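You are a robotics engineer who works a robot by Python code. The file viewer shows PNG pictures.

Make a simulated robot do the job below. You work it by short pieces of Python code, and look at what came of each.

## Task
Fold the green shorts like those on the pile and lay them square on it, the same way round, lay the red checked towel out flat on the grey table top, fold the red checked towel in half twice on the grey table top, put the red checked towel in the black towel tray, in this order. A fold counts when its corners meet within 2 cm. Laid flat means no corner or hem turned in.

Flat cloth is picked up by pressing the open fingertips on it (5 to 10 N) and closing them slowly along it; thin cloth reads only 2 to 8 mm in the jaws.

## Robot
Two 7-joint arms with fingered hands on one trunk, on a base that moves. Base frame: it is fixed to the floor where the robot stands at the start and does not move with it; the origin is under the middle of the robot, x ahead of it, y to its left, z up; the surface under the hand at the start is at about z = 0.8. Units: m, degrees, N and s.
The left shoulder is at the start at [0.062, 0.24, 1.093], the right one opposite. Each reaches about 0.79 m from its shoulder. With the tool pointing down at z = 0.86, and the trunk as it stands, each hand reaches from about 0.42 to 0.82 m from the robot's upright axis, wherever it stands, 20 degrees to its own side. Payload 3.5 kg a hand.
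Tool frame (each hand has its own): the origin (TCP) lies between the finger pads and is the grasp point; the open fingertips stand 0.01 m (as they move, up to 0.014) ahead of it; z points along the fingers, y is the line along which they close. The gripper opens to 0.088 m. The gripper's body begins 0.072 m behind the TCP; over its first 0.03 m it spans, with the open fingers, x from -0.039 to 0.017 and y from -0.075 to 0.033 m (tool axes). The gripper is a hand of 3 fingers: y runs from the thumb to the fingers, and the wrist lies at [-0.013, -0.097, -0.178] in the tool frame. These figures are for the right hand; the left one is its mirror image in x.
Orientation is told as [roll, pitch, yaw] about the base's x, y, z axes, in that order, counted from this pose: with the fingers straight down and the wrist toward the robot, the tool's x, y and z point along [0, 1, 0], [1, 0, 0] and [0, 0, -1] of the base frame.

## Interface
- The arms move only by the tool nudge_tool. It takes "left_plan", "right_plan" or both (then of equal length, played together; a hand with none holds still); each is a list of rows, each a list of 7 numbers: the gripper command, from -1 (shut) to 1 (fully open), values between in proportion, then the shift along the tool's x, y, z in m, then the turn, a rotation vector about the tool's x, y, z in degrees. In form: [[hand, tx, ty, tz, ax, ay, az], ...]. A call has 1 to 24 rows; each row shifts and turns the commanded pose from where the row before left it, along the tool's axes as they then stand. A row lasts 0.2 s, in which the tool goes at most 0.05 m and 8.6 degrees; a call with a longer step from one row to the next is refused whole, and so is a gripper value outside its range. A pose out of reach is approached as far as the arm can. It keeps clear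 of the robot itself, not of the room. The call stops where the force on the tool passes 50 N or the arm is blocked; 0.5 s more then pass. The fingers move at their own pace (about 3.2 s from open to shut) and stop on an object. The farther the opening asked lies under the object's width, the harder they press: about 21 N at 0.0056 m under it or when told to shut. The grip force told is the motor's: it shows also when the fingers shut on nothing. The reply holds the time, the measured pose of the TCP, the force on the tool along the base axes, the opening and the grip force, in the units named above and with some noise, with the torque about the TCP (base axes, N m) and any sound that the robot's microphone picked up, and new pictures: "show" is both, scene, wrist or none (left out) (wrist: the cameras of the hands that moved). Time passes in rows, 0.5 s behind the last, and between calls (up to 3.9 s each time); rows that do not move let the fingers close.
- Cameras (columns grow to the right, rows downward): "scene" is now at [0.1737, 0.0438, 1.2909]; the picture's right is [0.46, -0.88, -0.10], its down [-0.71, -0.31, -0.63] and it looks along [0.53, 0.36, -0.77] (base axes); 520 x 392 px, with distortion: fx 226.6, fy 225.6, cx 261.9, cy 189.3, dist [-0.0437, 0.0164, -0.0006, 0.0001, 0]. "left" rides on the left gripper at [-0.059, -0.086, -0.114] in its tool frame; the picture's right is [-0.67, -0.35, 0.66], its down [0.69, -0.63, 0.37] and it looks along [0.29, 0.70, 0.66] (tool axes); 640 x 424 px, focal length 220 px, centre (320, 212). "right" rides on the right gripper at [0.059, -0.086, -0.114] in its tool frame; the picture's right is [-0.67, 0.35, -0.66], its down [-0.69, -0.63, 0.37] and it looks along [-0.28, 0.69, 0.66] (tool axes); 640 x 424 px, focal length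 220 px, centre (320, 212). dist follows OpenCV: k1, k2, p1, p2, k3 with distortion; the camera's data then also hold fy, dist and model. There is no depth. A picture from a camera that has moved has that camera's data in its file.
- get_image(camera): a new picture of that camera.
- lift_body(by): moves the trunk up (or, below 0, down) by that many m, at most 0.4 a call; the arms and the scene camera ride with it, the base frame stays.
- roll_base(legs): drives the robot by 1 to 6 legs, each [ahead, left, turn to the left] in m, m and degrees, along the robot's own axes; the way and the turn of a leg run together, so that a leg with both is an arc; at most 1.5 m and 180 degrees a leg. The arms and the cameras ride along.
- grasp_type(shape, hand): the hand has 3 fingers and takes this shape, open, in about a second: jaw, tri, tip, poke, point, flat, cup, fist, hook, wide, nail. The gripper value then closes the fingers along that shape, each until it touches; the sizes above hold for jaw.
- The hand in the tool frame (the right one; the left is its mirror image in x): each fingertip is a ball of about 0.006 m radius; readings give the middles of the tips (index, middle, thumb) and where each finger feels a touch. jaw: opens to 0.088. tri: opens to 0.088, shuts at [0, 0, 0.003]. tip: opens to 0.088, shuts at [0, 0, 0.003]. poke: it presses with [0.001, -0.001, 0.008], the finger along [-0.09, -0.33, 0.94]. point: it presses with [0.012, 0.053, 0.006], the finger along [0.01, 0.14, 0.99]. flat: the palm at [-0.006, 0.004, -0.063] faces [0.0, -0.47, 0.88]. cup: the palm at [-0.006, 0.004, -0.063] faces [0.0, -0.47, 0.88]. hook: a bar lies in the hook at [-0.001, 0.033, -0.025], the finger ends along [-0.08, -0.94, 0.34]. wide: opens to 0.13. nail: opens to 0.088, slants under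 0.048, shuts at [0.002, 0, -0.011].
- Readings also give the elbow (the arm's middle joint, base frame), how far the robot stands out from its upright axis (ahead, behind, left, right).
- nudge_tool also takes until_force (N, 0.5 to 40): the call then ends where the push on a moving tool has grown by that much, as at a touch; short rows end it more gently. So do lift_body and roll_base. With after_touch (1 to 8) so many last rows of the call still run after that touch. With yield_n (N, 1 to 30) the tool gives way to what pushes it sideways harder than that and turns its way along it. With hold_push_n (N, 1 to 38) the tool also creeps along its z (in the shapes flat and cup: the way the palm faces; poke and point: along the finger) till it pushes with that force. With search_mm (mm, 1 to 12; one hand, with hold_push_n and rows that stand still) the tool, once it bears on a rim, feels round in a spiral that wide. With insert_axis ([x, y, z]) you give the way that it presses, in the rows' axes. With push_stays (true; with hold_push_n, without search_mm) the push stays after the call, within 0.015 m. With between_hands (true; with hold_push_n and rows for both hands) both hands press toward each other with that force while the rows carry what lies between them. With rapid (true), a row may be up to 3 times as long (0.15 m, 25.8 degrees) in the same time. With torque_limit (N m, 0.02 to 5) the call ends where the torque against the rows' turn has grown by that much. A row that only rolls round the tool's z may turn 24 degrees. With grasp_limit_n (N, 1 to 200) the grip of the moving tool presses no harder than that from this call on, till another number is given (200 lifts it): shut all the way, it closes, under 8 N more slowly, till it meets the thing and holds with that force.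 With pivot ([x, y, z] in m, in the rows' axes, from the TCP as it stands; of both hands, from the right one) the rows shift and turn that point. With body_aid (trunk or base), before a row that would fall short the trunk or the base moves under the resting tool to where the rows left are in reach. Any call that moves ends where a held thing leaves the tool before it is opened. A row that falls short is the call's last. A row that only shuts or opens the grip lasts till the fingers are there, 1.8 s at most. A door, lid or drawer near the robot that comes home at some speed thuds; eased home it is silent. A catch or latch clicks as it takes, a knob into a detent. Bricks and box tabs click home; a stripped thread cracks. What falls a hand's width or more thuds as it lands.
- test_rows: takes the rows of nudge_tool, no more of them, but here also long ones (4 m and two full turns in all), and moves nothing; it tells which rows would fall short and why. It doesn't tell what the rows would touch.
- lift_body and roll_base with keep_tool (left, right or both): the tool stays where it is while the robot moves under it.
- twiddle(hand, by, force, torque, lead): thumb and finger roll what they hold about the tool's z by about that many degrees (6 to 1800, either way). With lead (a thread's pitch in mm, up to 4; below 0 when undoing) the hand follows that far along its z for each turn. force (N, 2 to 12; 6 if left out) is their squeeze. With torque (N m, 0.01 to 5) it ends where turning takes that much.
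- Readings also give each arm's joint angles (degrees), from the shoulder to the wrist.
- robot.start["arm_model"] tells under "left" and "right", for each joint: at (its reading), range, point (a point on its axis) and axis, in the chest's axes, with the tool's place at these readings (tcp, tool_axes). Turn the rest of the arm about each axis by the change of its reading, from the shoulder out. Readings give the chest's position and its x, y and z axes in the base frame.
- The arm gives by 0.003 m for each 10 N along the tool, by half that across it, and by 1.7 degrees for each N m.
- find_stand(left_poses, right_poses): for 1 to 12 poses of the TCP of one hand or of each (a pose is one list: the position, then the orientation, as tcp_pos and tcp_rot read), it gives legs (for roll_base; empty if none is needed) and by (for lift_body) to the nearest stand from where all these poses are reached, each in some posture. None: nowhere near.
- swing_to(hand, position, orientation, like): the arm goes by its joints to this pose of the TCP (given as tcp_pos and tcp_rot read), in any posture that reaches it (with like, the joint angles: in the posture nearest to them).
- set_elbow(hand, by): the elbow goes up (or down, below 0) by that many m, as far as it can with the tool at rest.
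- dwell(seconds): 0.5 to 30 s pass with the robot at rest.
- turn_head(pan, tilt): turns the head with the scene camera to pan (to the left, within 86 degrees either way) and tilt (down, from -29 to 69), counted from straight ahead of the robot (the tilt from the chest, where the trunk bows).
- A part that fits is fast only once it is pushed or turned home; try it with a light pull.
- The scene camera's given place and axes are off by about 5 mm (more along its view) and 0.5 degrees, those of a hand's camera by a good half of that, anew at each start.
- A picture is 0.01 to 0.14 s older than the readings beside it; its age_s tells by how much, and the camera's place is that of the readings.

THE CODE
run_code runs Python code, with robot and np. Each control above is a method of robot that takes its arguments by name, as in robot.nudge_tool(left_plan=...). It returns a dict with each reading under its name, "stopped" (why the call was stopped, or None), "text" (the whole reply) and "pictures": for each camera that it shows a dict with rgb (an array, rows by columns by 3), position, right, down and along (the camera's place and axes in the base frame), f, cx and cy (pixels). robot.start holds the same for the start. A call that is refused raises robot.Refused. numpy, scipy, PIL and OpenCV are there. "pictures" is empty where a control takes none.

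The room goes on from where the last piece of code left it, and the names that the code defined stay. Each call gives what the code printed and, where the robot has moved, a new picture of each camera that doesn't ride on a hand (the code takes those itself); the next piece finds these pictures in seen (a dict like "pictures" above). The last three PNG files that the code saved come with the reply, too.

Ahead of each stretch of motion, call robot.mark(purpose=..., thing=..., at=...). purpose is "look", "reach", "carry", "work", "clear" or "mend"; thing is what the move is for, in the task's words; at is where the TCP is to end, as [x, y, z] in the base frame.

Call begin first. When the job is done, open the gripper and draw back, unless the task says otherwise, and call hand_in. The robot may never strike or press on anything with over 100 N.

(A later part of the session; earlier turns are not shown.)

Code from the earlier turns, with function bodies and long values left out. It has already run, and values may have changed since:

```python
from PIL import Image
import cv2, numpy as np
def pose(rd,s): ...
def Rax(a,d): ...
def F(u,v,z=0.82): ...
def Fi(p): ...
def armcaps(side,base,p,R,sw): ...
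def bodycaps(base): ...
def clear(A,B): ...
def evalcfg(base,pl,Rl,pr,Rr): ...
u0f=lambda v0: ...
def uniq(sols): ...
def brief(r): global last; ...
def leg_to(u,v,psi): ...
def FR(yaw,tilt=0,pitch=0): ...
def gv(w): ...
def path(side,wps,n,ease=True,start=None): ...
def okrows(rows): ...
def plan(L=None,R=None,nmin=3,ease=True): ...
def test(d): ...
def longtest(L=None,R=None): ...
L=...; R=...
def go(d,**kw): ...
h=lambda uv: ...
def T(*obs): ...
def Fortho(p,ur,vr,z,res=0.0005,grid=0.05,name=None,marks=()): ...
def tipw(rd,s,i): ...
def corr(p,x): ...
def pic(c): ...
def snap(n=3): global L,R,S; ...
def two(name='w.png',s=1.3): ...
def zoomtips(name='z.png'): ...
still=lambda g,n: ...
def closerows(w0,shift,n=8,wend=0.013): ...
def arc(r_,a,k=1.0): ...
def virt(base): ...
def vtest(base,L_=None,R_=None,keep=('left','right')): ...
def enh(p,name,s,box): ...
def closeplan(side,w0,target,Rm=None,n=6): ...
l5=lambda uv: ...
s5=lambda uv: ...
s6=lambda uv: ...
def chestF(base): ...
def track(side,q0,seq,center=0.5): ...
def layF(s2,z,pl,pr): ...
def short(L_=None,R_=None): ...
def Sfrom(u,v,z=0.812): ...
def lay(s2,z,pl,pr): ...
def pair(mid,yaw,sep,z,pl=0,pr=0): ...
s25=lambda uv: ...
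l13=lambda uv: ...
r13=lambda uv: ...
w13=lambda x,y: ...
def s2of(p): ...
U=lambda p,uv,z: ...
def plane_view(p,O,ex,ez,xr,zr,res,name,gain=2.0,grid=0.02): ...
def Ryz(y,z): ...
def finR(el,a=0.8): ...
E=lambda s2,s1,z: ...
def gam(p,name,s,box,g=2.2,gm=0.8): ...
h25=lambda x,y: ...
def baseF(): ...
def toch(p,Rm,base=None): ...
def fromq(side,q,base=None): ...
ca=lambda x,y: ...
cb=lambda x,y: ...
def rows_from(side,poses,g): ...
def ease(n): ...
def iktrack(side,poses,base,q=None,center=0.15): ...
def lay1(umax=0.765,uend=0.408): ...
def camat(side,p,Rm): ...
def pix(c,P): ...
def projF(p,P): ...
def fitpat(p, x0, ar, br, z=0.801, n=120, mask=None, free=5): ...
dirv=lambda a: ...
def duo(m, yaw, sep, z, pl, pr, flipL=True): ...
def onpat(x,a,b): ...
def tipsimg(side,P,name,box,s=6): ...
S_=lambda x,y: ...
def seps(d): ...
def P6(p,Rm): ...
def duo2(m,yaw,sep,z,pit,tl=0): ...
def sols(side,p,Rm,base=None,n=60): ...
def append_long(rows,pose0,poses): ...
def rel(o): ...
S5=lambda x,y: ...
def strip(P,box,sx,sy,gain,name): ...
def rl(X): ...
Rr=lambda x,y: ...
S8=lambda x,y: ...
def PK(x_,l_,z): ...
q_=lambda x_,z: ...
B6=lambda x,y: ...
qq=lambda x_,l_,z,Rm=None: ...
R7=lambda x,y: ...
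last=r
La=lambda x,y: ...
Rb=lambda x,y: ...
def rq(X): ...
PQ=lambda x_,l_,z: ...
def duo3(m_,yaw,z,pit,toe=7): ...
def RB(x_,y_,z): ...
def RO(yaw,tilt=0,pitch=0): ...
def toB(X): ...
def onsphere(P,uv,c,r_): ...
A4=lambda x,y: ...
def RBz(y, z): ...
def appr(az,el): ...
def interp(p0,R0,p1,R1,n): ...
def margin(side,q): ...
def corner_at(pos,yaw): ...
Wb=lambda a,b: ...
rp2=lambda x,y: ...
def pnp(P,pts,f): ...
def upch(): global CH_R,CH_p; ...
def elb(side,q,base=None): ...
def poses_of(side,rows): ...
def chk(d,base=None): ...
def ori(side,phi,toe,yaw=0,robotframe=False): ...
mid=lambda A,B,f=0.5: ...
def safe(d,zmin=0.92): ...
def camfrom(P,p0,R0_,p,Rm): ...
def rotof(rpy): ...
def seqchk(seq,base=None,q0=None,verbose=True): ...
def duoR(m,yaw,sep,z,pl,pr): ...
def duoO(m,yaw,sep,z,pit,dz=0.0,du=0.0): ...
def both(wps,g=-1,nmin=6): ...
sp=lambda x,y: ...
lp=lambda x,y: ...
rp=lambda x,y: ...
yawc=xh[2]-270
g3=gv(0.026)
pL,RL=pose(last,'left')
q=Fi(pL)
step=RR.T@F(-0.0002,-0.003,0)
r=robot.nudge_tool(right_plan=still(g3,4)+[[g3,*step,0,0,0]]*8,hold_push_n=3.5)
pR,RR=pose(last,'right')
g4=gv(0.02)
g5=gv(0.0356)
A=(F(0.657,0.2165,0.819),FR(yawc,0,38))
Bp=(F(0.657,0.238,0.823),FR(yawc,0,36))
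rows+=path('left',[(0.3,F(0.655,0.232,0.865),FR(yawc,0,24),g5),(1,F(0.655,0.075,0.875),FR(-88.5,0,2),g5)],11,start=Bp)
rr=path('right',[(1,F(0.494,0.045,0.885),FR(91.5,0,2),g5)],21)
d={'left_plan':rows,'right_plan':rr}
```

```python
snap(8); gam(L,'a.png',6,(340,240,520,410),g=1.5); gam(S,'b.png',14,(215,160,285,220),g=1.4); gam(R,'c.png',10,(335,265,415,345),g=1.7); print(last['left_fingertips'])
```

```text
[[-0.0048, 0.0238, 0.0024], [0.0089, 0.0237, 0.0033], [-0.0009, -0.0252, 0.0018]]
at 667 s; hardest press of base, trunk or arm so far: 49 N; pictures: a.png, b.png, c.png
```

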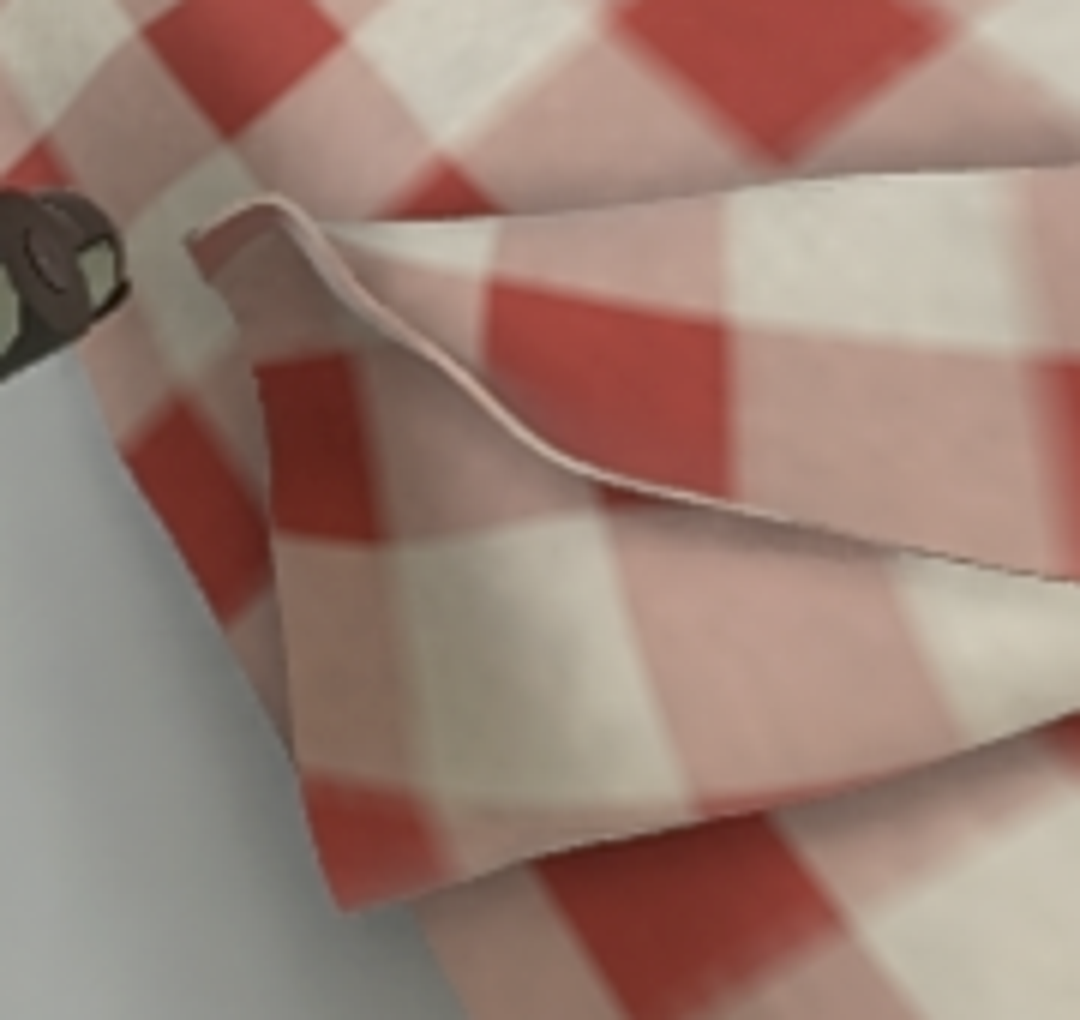

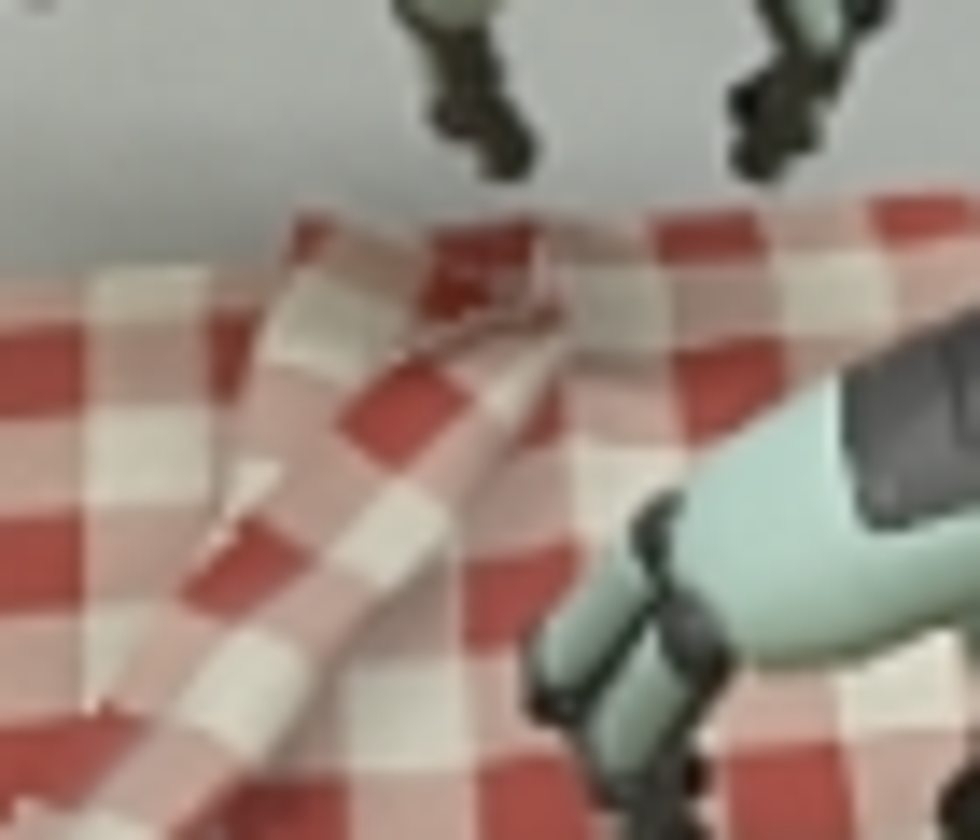

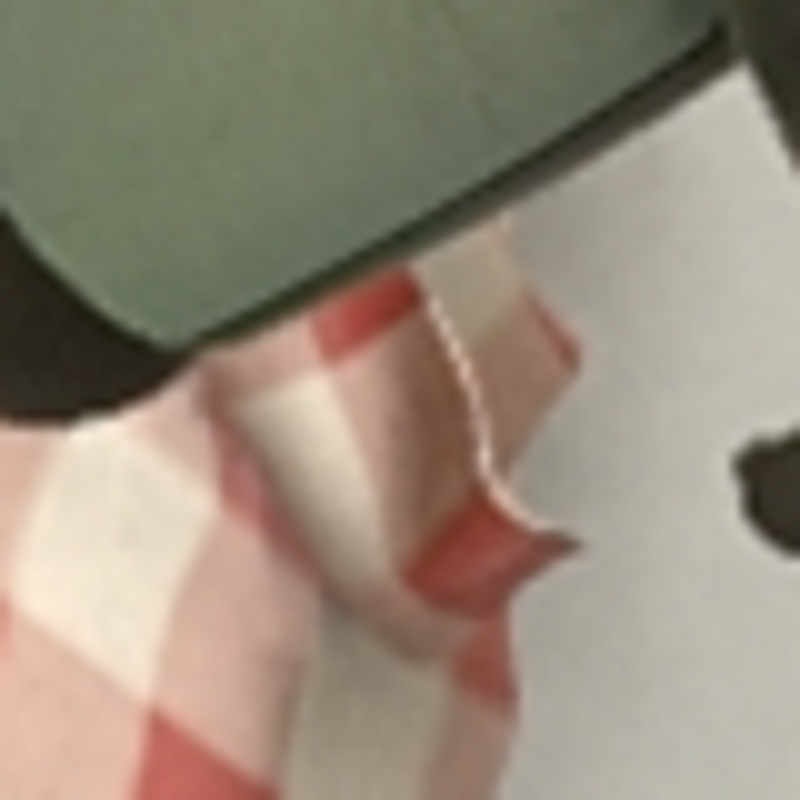

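```python
lp=lambda x,y:(340+x/6-0.5,240+y/6-0.5); rp=lambda x,y:(335+x/10-0.5,265+y/10-0.5)
for nm,a,b in [('tip',(190,237),(582,545)),('edge9',(283,203),(487,480)),('edge8',(475,390),(425,285)),('8,6',(492,278),(325,365)),('hem6',(210,280),(505,615)),('fold',(342,912),(583,368))]:
    print(nm,*T((L,lp(*a)),(R,rp(*b))))
sp=lambda x,y:(215+x/14-0.5,160+y/14-0.5)
print('fold S',*T((L,lp(342,912)),(S,sp(303,213))),'8,6 S',*T((L,lp(492,278)),(S,sp(472,402))),'7,6 S',*T((L,lp(728,322)),(S,sp(398,472))))
xt,c_=fitpat(R,(0.452,0.082,184.5,0.0247,-0.0247),(-6,-2),(-1,5),z=0.804,free=3); print('top',xt.round(4),c_,onpat(xt,-9.63,-6.78),onpat(xt,-9.63,6.78))
xt,c_=fitpat(L,(0.452,0.082,184.5,0.0247,-0.0247),(-9,-3),(0,6),z=0.804,free=3); print('top',xt.round(4),c_,onpat(xt,-9.63,-6.78),onpat(xt,-9.63,6.78))
print('bottom-left',U(S,(198.3,181.3),0.801).round(4)); gam(S,'b.png',20,(185,170,225,200),g=1.4)
```

```text
tip [0.6515 0.0949 0.8417] [0.0002, 0.0002]
edge9 [0.6408 0.0963 0.8363] [0.0006, 0.0006]
edge8 [0.636  0.1209 0.8266] [0.0012, 0.0012]
8,6 [0.6307 0.1084 0.8164] [0.0001, 0.0001]
hem6 [0.6589 0.0924 0.8256] [0.0011, 0.0011]
fold [0.688  0.1495 0.8096] [0.0023, 0.0023]
fold S [0.6864 0.15   0.8097] [0.0011, 0.0011] 8,6 S [0.6299 0.1096 0.8171] [0.0009, 0.0009] 7,6 S [0.6134 0.1247 0.8147] [0.0004, 0.0004]
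top [  0.4533   0.074  185.1681   0.0247  -0.0247] 0.8598253140102133 [0.6751 0.2622] [ 0.7053 -0.0713]
top [  0.4551   0.0761 185.0293   0.0247  -0.0247] 0.9182419313167519 [0.6774 0.2638] [ 0.7067 -0.0699]
bottom-left [0.6691 0.2646 0.801 ]
at 667 s; hardest press of base, trunk or arm so far: 49 N; pictures: b.png
```

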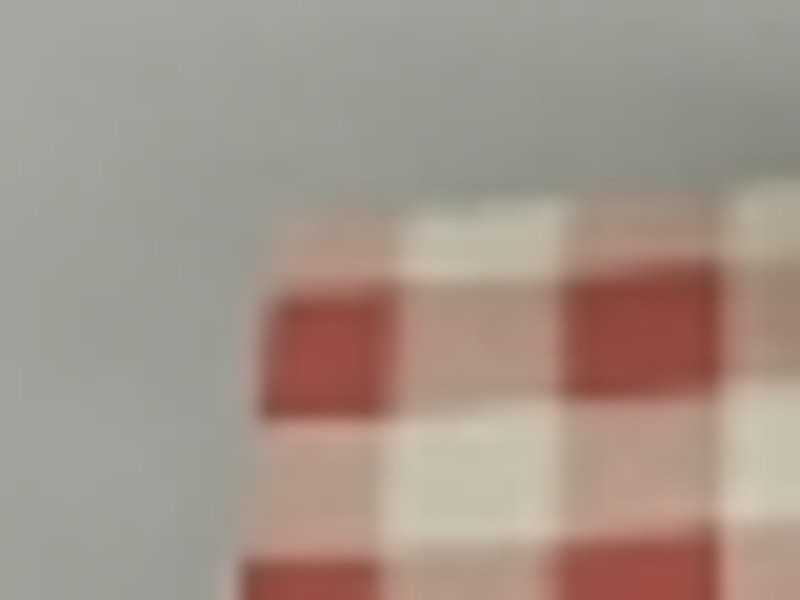

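```python
g4=gv(0.022); P0=F(0.6495,0.0955,0.8325); Rm=FR(-90,0,2)
d=plan(L=[(0.5,F(0.651,0.093,0.858),Rm,g4),(1,P0,Rm,g4)],nmin=6)
if safe(d,zmin=0.90):
    robot.mark(purpose='mend',thing='red checked towel',at=P0.tolist())
    go(d); snap(3); a_=tipsimg('left',L,None,(290,190,420,330),s=5)
    go({'left_plan':still(-1,2)}); snap(3); b_=tipsimg('left',L,None,(290,190,420,330),s=5); Image.fromarray(np.hstack([a_,b_])).save('a.png'); gam(R,'c.png',10,(335,265,415,345),g=1.7); print(last['left_fingertips'])
```

```text
left 6 ikerr 0.0 margin 57.0 elbow z over table 1.104 min 1.104 end q [85, 34, -87, 61, -66, 55, 101]
SAFE
L F [0.6494 0.0952 0.8319] rot [-0.1, -1.8, -70.0] f [-0.9, 2.4, -0.1] w 0.0192 gf 0.0 q [86.1, 33.9, -89.5, 62.5, -64.2, 53.2, 101.8]
R F [0.4937 0.0447 0.8845] rot [0.1, -2.0, 111.5] f [0.6, -0.9, -0.6] w 0.035 gf 0.0 q [90.2, 54.3, -91.8, 112.0, -86.5, 38.4, 142.9]
base F [0.0804 0.0801] -0.8 chest [0.066, 0.1085, 1.1425] head [-0.1, 44.0] t 668.2 stopped None
  >> left joints allow a turn about the tool's z of: [30.0, -20.0]
  >> hardest press of base, trunk or arm so far: 49 N
  >> stops so far: 1
L F [0.6495 0.0953 0.8322] rot [0.0, -1.7, -70.0] f [-1.1, 2.5, -0.1] w 0.0 gf 20.4 q [86.2, 34.0, -89.5, 62.5, -64.2, 53.2, 101.8]
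R F [0.4936 0.0447 0.8845] rot [0.1, -2.0, 111.5] f [0.7, -0.8, -0.7] w 0.035 gf 0.0 q [90.2, 54.3, -91.8, 111.9, -86.5, 38.4, 142.9]
base F [0.0804 0.0801] -0.8 chest [0.066, 0.1085, 1.1425] head [-0.1, 44.0] t 670.1 stopped None
  >> left_mean force: [-0.99, 2.44, -0.17]
  >> right_mean force: [0.69, -0.81, -0.64]
  >> left joints allow a turn about the tool's z of: [30.0, -20.0]
  >> hardest press of base, trunk or arm so far: 49 N
  >> stops so far: 1
[[-0.0058, 0.0014, 0.0024], [0.0098, -0.0017, 0.0007], [0.0019, -0.0002, 0.0015]]
at 670 s; hardest press of base, trunk or arm so far: 49 N; pictures: scene, a.png, c.png
```

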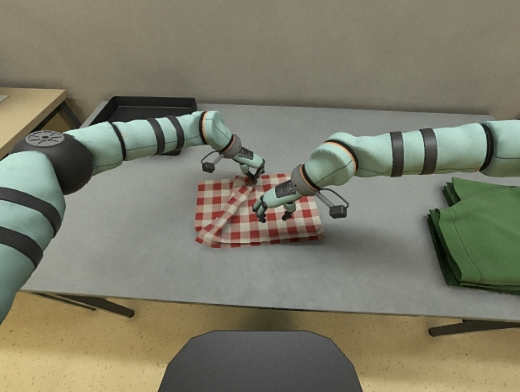

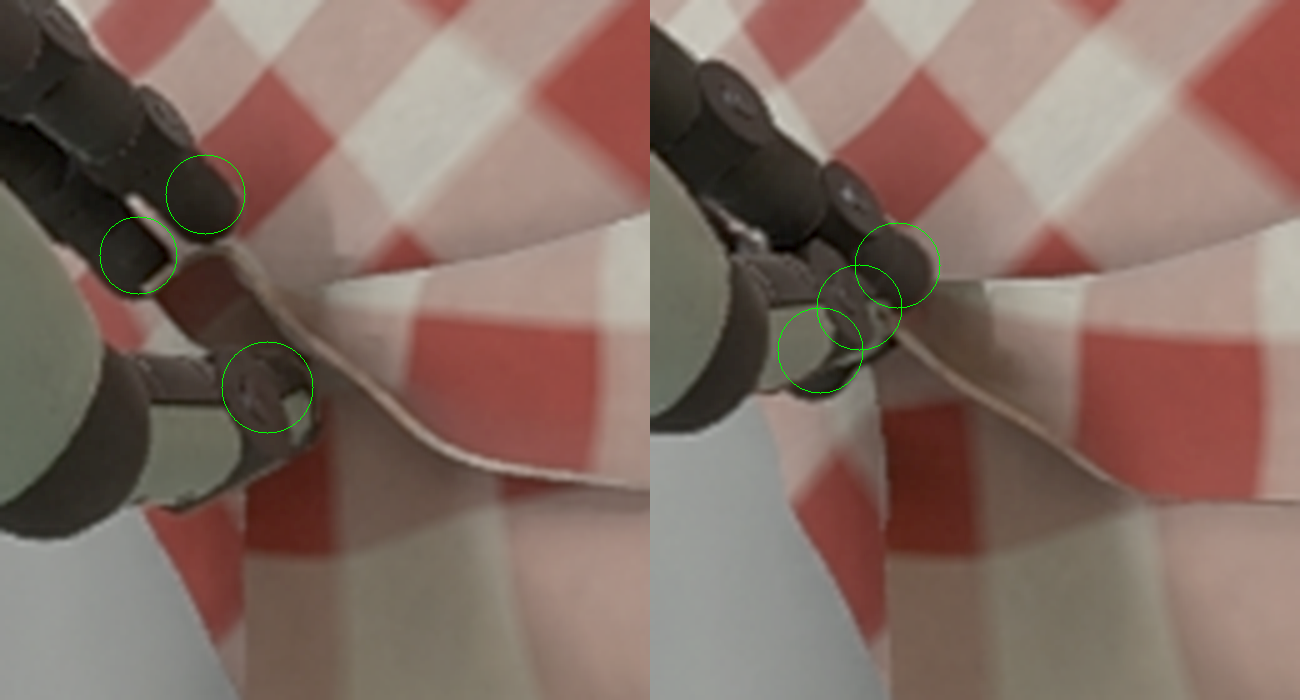

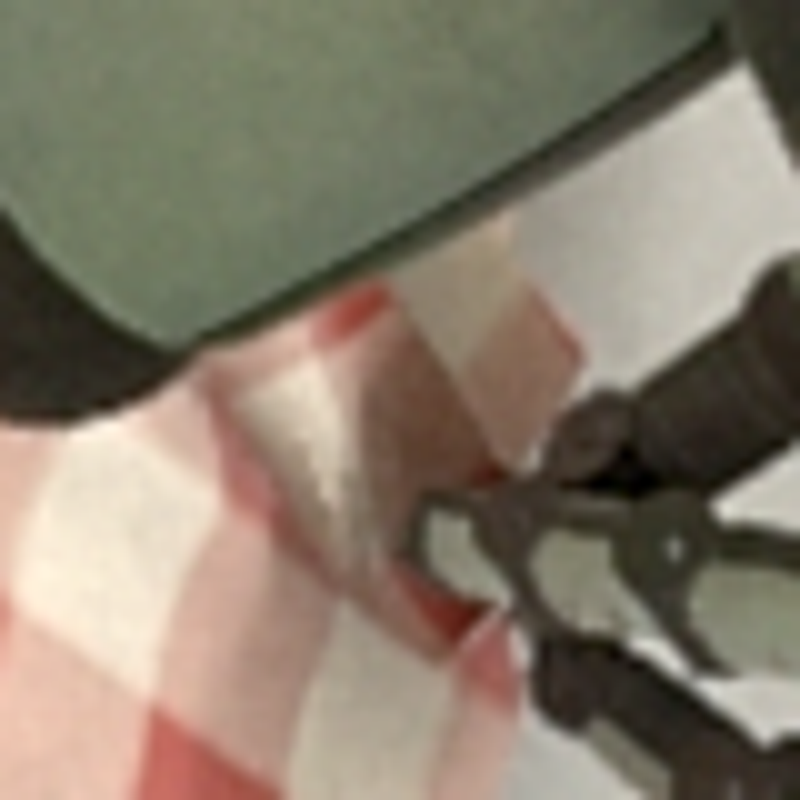

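```python
snap(3); brief(last)
Fortho(S,(0.3,0.85),(-0.25,0.45),0.803,res=0.0008,name='a.png')
gam(L,'b.png',1.5,(0,0,640,424)); gam(R,'c.png',1.5,(0,0,640,424))
print(onpat(xt,-9.15,-6.2), onpat(xt,0,0), onpat(xt,-9.63,-6.78), onpat(xt,-9.63,6.78), onpat(xt,9.63,6.78), onpat(xt,9.63,-6.78))
```

```text
L F [0.6495 0.0953 0.8322] rot [0.0, -1.7, -70.0] f [-1.1, 2.5, -0.1] w 0.0 gf 20.4 q [86.2, 34.0, -89.5, 62.5, -64.2, 53.2, 101.8]
R F [0.4936 0.0447 0.8845] rot [0.1, -2.0, 111.5] f [0.7, -0.8, -0.7] w 0.035 gf 0.0 q [90.2, 54.3, -91.8, 111.9, -86.5, 38.4, 142.9]
base F [0.0804 0.0801] -0.8 chest [0.066, 0.1085, 1.1425] head [-0.1, 44.0] t 670.1 stopped None
  >> left_mean force: [-0.99, 2.44, -0.17]
  >> right_mean force: [0.69, -0.81, -0.64]
  >> left joints allow a turn about the tool's z of: [30.0, -20.0]
  >> hardest press of base, trunk or arm so far: 49 N
  >> stops so far: 1
[0.6668 0.2485] [0.4551 0.0761] [0.6774 0.2638] [ 0.7067 -0.0699] [ 0.2328 -0.1116] [0.2035 0.2221]
at 670 s; hardest press of base, trunk or arm so far: 49 N; pictures: a.png, b.png, c.png
```

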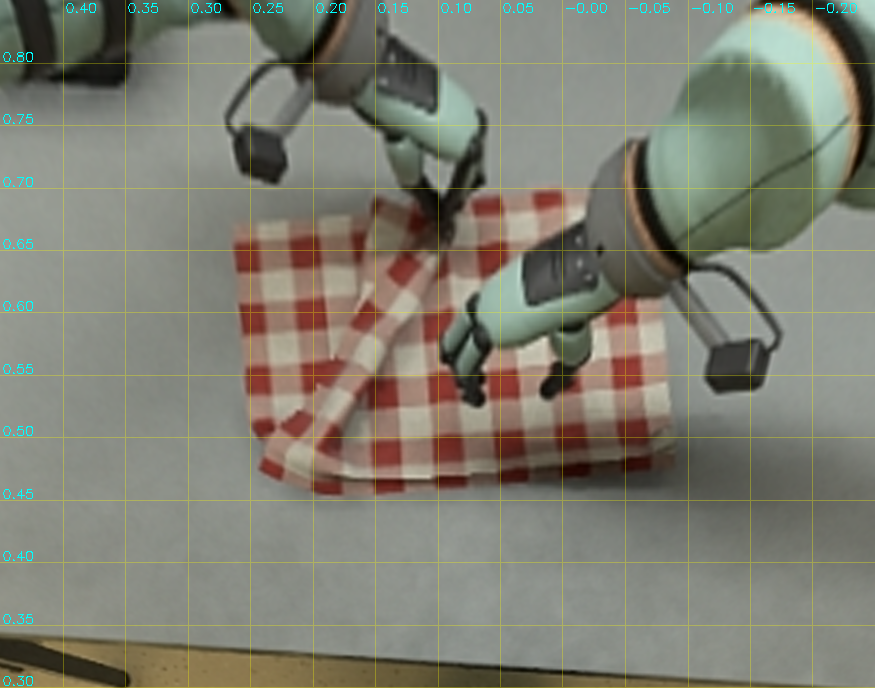

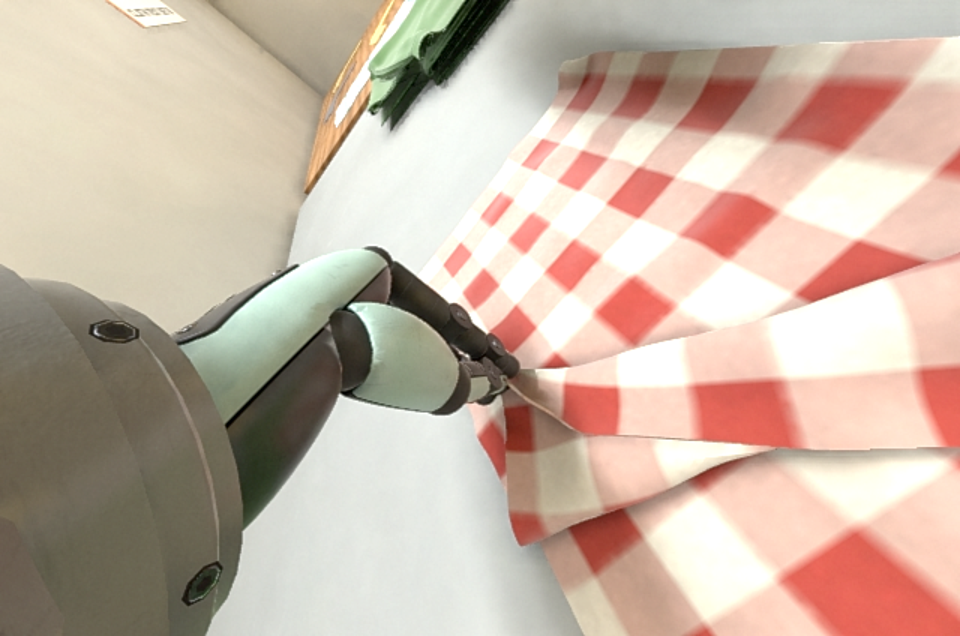

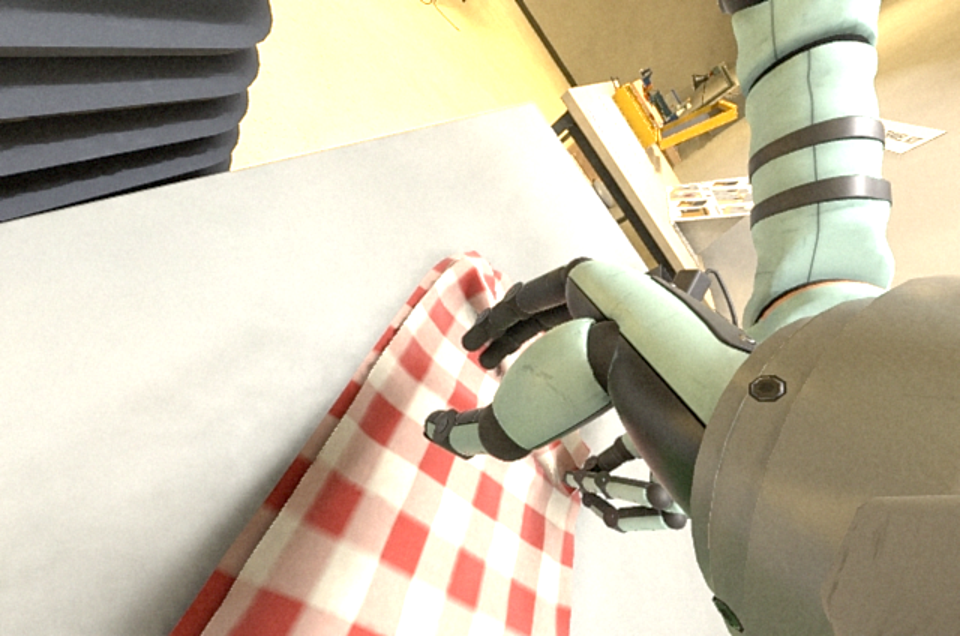

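```python
tgt=onpat(xt,-9.15,-6.2)
d=plan(L=[(0.45,F(0.648,0.165,0.868),FR(-88,0,16),-1),(0.8,F(0.660,0.228,0.846),FR(-86,0,30),-1),(1,F(0.665,0.243,0.826),FR(-85,0,35),-1)],nmin=10)
if safe(d,0.90):
    robot.mark(purpose='mend',thing='red checked towel',at=F(0.665,0.243,0.826).tolist())
    go(d); snap(3)
    Fortho(S,(0.38,0.78),(-0.15,0.35),0.803,res=0.0006,name='a.png')
    gam(L,'b.png',1.5,(0,0,640,424)); gam(R,'c.png',1.5,(0,0,640,424))
```

```text
left 10 ikerr 0.0 margin 42.0 elbow z over table 1.025 min 1.025 end q [62, 43, -64, 44, -45, 81, 50]
SAFE
L F [0.6654 0.2446 0.8251] rot [-0.2, -35.0, -65.2] f [1.5, 1.9, 0.9] w 0.0 gf 20.8 q [62.3, 44.4, -65.5, 45.7, -43.7, 79.7, 50.7]
R F [0.4936 0.0454 0.8845] rot [0.1, -1.9, 111.5] f [0.4, -0.3, -0.9] w 0.035 gf 0.1 q [90.2, 54.3, -91.8, 111.9, -86.5, 38.4, 142.8]
base F [0.0804 0.0801] -0.8 chest [0.0655, 0.1093, 1.1426] head [-0.1, 44.0] t 672.5 stopped None
  >> left joints allow a turn about the tool's z of: [10.0, -130.0]
  >> hardest press of base, trunk or arm so far: 49 N
  >> stops so far: 1
at 673 s; hardest press of base, trunk or arm so far: 49 N; pictures: scene, a.png, b.png, c.png
```

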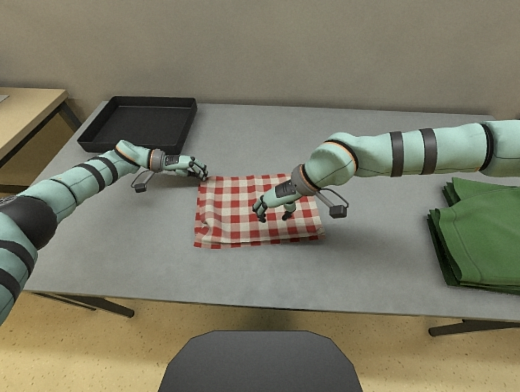

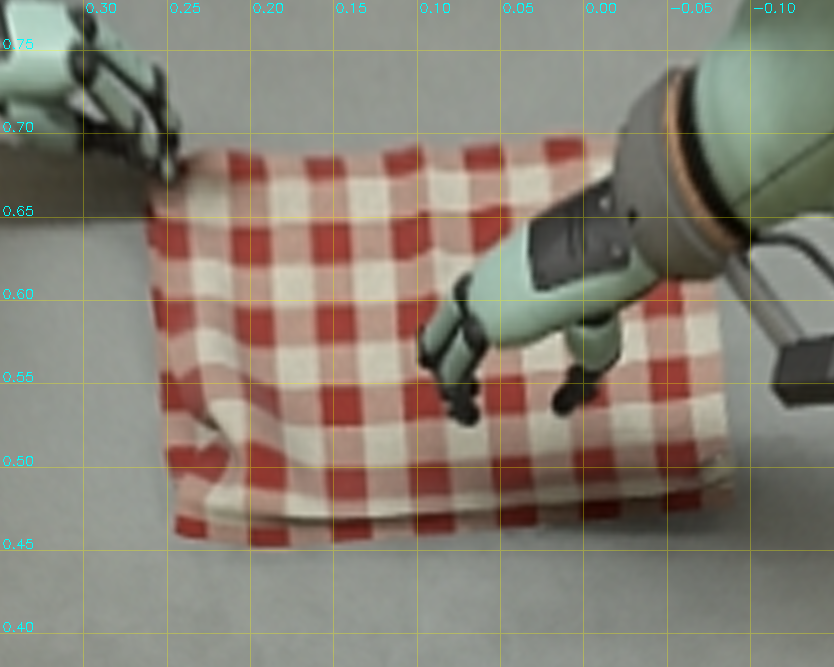

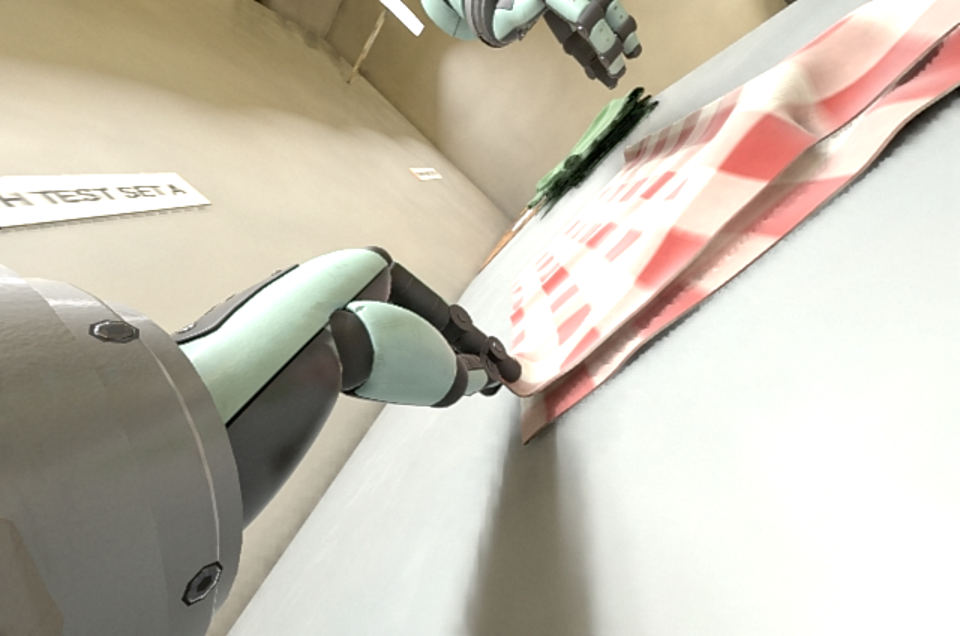

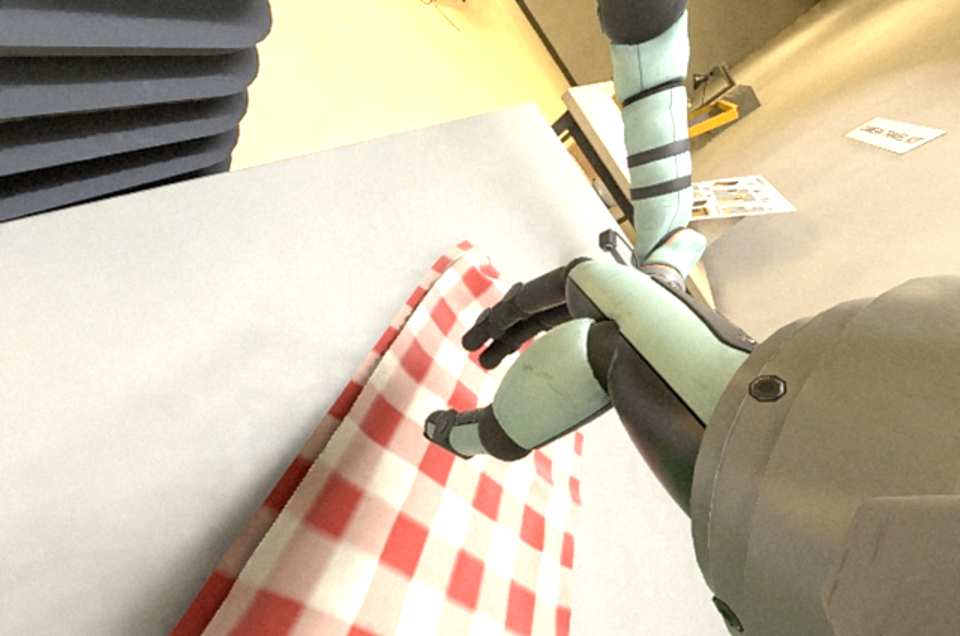

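```python
snap(5)
gam(L,'a.png',3,(320,0,640,320),g=1.2,gm=1.3)
gam(S,'b.png',8,(180,160,270,260),g=1.6)
gam(R,'c.png',5,(240,140,400,320),g=1.2,gm=1.3)
for ar,br in [((-8.5,-5),(-5,-1)),((-8,-3),(-4,-1)),((-8.5,-6),(-5,3))]:
    x,c=fitpat(S,xt,ar,br,z=0.803,free=3); print(x.round(4),round(c,3),onpat(x,-9.63,-6.78).round(4),onpat(x,-9.63,6.78).round(4))
print(U(L,(350,295),0.80))
```

```text
[  0.4532   0.0798 182.9142   0.0247  -0.0247] 0.938 [0.6823 0.2591] [ 0.6993 -0.0754]
[  0.4535   0.079  183.3126   0.0247  -0.0247] 0.94 [0.6813 0.2599] [ 0.7006 -0.0745]
[  0.4569   0.0736 185.3817   0.0247  -0.0247] 0.905 [0.678  0.2626] [ 0.7094 -0.0708]
[0.672 0.263 0.8  ]
at 673 s; hardest press of base, trunk or arm so far: 49 N; pictures: a.png, b.png, c.png
```

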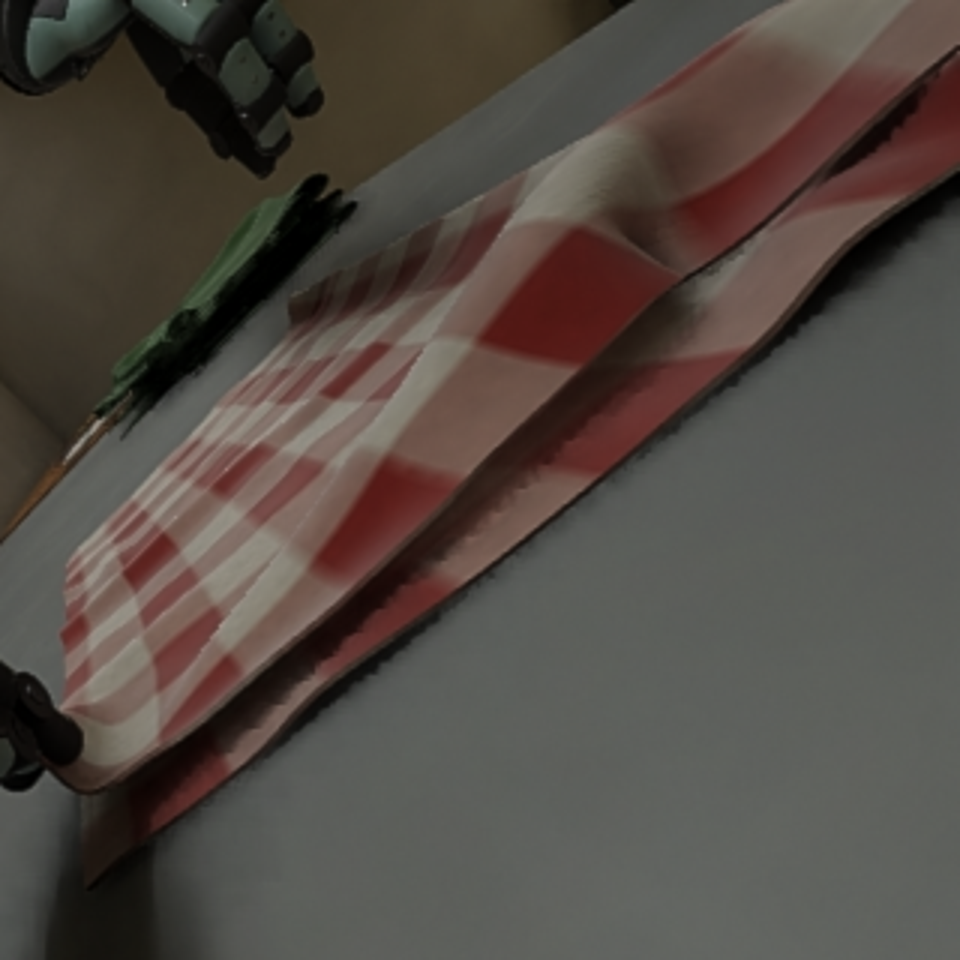

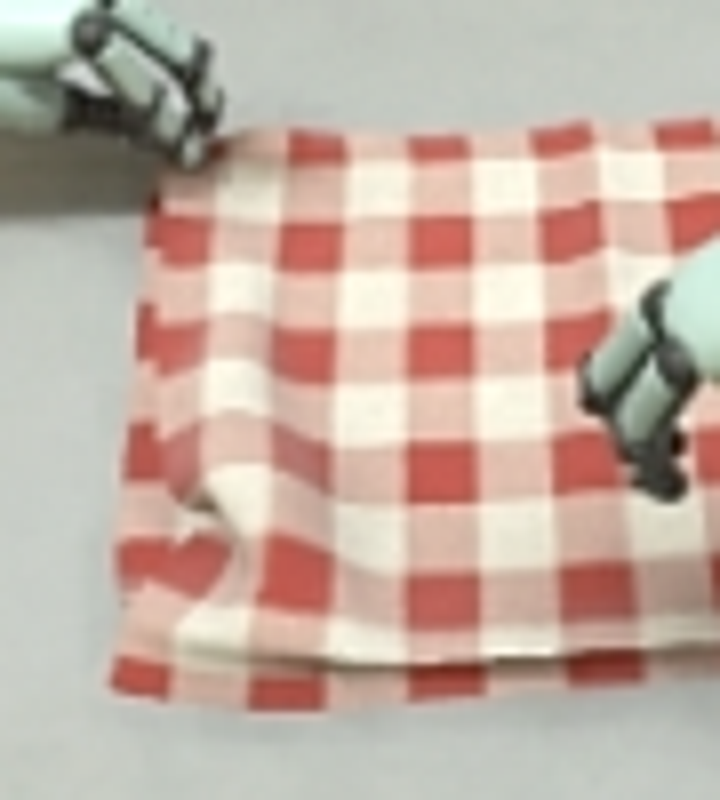

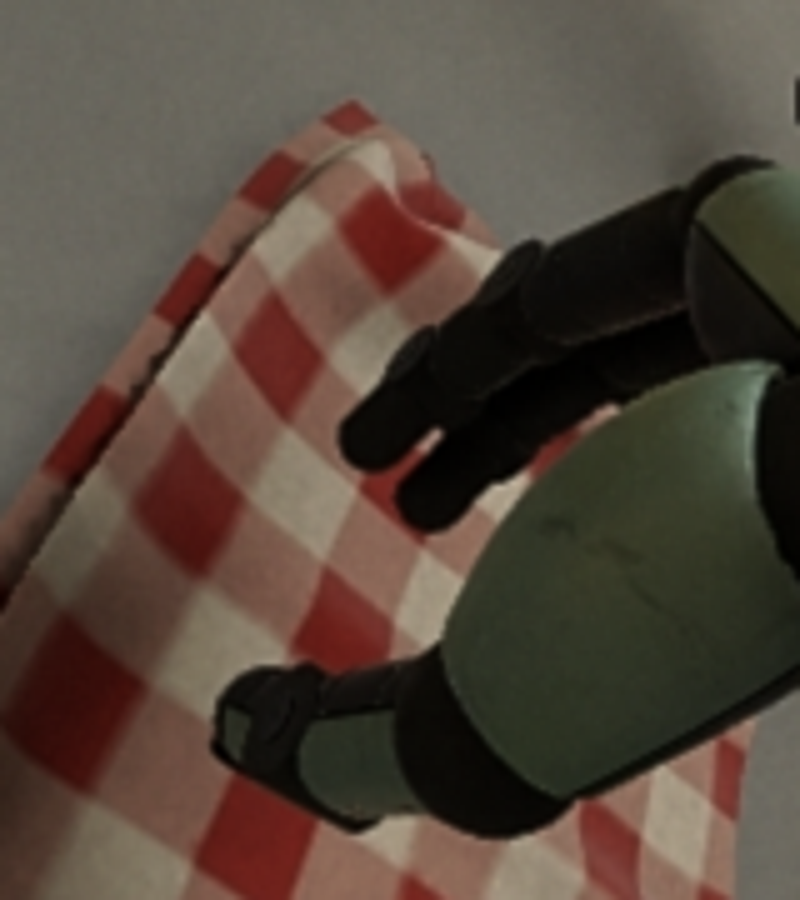

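```python
for l,s in [((680,275),(205,503)),((585,228),(205,467)),((590,360),(168,468)),((480,335),(203,425)),((375,455),(205,363)),((470,480),(155,370))]:
    print(T((L,(320+l[0]/3-0.33,l[1]/3-0.33)),(S,(180+s[0]/8-0.44,160+s[1]/8-0.44))))
```

```text
(array([0.5219, 0.2237, 0.8061]), [0.0017, 0.0017])
(array([0.5261, 0.2206, 0.8232]), [0.0014, 0.0014])
(array([0.5393, 0.2357, 0.8071]), [0.003, 0.003])
(array([0.5462, 0.2232, 0.8207]), [0.0012, 0.0012])
(array([0.5732, 0.227 , 0.8175]), [0.0013, 0.0013])
(array([0.5712, 0.2464, 0.8112]), [0.0016, 0.0016])
at 673 s; hardest press of base, trunk or arm so far: 49 N; pictures: none, as the robot has not moved
```

```python
gam(S,'a.png',16,(190,212,240,254),g=1.6)
gam(R,'b.png',12,(280,152,350,212),g=1.6,gm=1.0)
gam(L,'c.png',5,(490,0,640,130),g=1.6,gm=1.1)
for r_,s in [((380,188),(258,608)),((443,240),(275,535)),((395,292),(332,565)),((340,232),(328,618)),((353,100),(110,688))]:
    print(T((R,(240+r_[0]/5-0.4,140+r_[1]/5-0.4)),(S,(180+s[0]/8-0.44,160+s[1]/8-0.44))))
print(last['right_fingertips'] if 'right_fingertips' in last else [k for k in last if 'finger' in k])
```

```text
(array([0.4784, 0.1973, 0.8213]), [0.0003, 0.0003])
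(array([0.4997, 0.1932, 0.8286]), [0.0, 0.0])
(array([0.4983, 0.1772, 0.8155]), [0.0023, 0.0023])
(array([0.4774, 0.1761, 0.8173]), [0.0008, 0.0008])
(array([0.4598, 0.2449, 0.8018]), [0.0002, 0.0002])
[[0.0045, 0.0244, 0.0032], [-0.009, 0.0225, 0.0028], [-0.0006, -0.0237, 0.0018]]
at 673 s; hardest press of base, trunk or arm so far: 49 N; pictures: a.png, b.png, c.png
```

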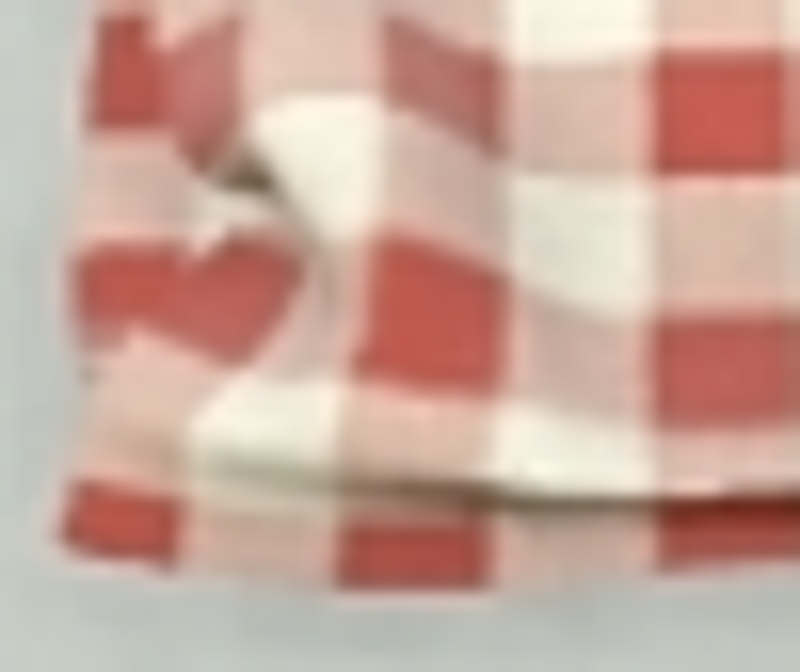

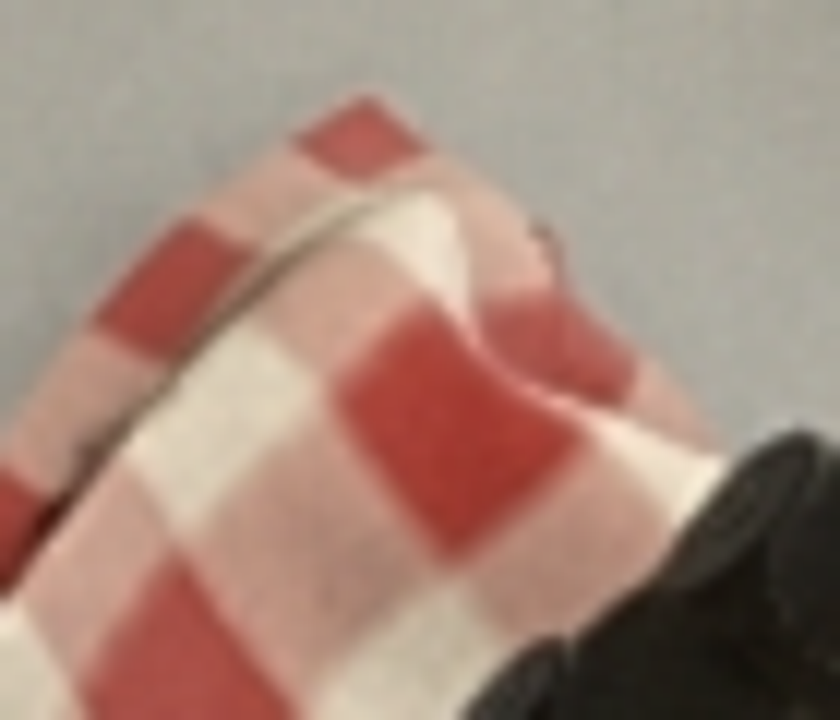

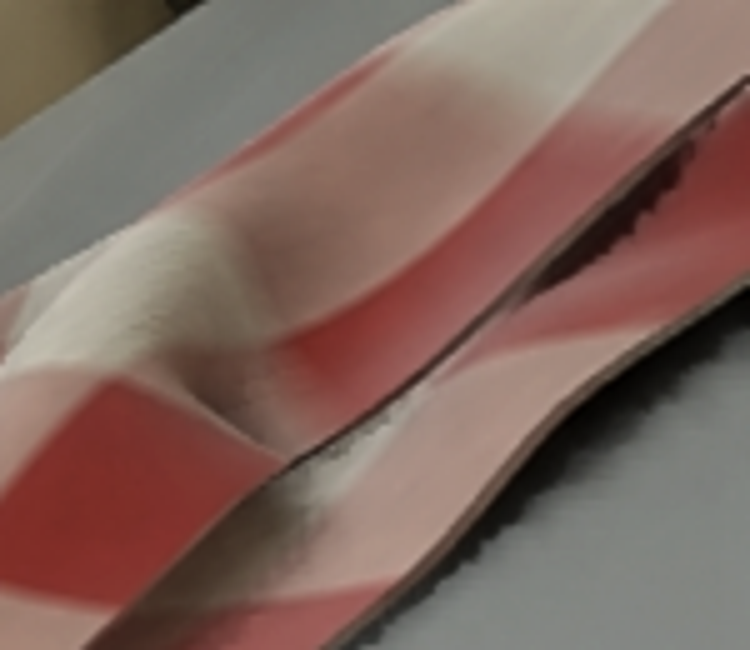

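```python
Rr=FR(80,0,-12); off=Rr@np.array([-0.002,0.0235,0.003])
p1=F(0.481,0.227,0.835)-off
d=plan(R=[(0.6,F(0.487,0.16,0.875),FR(84,0,-7),gv(0.035)),(1,p1,Rr,gv(0.035))],nmin=7)
print(Fi(p1))
if safe(d,0.90):
    robot.mark(purpose='mend',thing='red checked towel',at=(p1-[0,0,0.022]).tolist())
    go(d); snap(3)
    gam(S,'a.png',7,(170,160,290,260),g=1.6)
    gam(L,'b.png',3,(320,0,640,320),g=1.6,gm=1.1); gam(R,'c.png',3,(200,120,480,400),g=1.6,gm=1.1)
```

```text
[0.4751 0.2053 0.8428]
right 7 ikerr 0.0001 margin 1.0 elbow z over table 1.069 min 1.069 end q [83, 16, -77, 89, -130, 72, 170]
SAFE
L F [0.6653 0.2439 0.8251] rot [0.4, -35.0, -65.6] f [0.5, 3.0, 0.2] w 0.0 gf 21.3 q [62.2, 44.5, -65.3, 46.3, -43.6, 79.0, 50.7]
R F [0.4758 0.205  0.8426] rot [0.1, 12.1, 99.8] f [-0.9, -0.4, -2.0] w 0.035 gf 0.0 q [85.1, 17.2, -79.8, 90.5, -127.2, 68.7, 173.0]
base F [0.0804 0.0801] -0.8 chest [0.0652, 0.1101, 1.1426] head [-0.1, 44.0] t 675.3 stopped None
  >> right joints allow a turn about the tool's z of: [0.0, -80.0]
  >> hardest press of base, trunk or arm so far: 49 N
  >> stops so far: 1
at 675 s; hardest press of base, trunk or arm so far: 49 N; pictures: scene, a.png, b.png, c.png
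```

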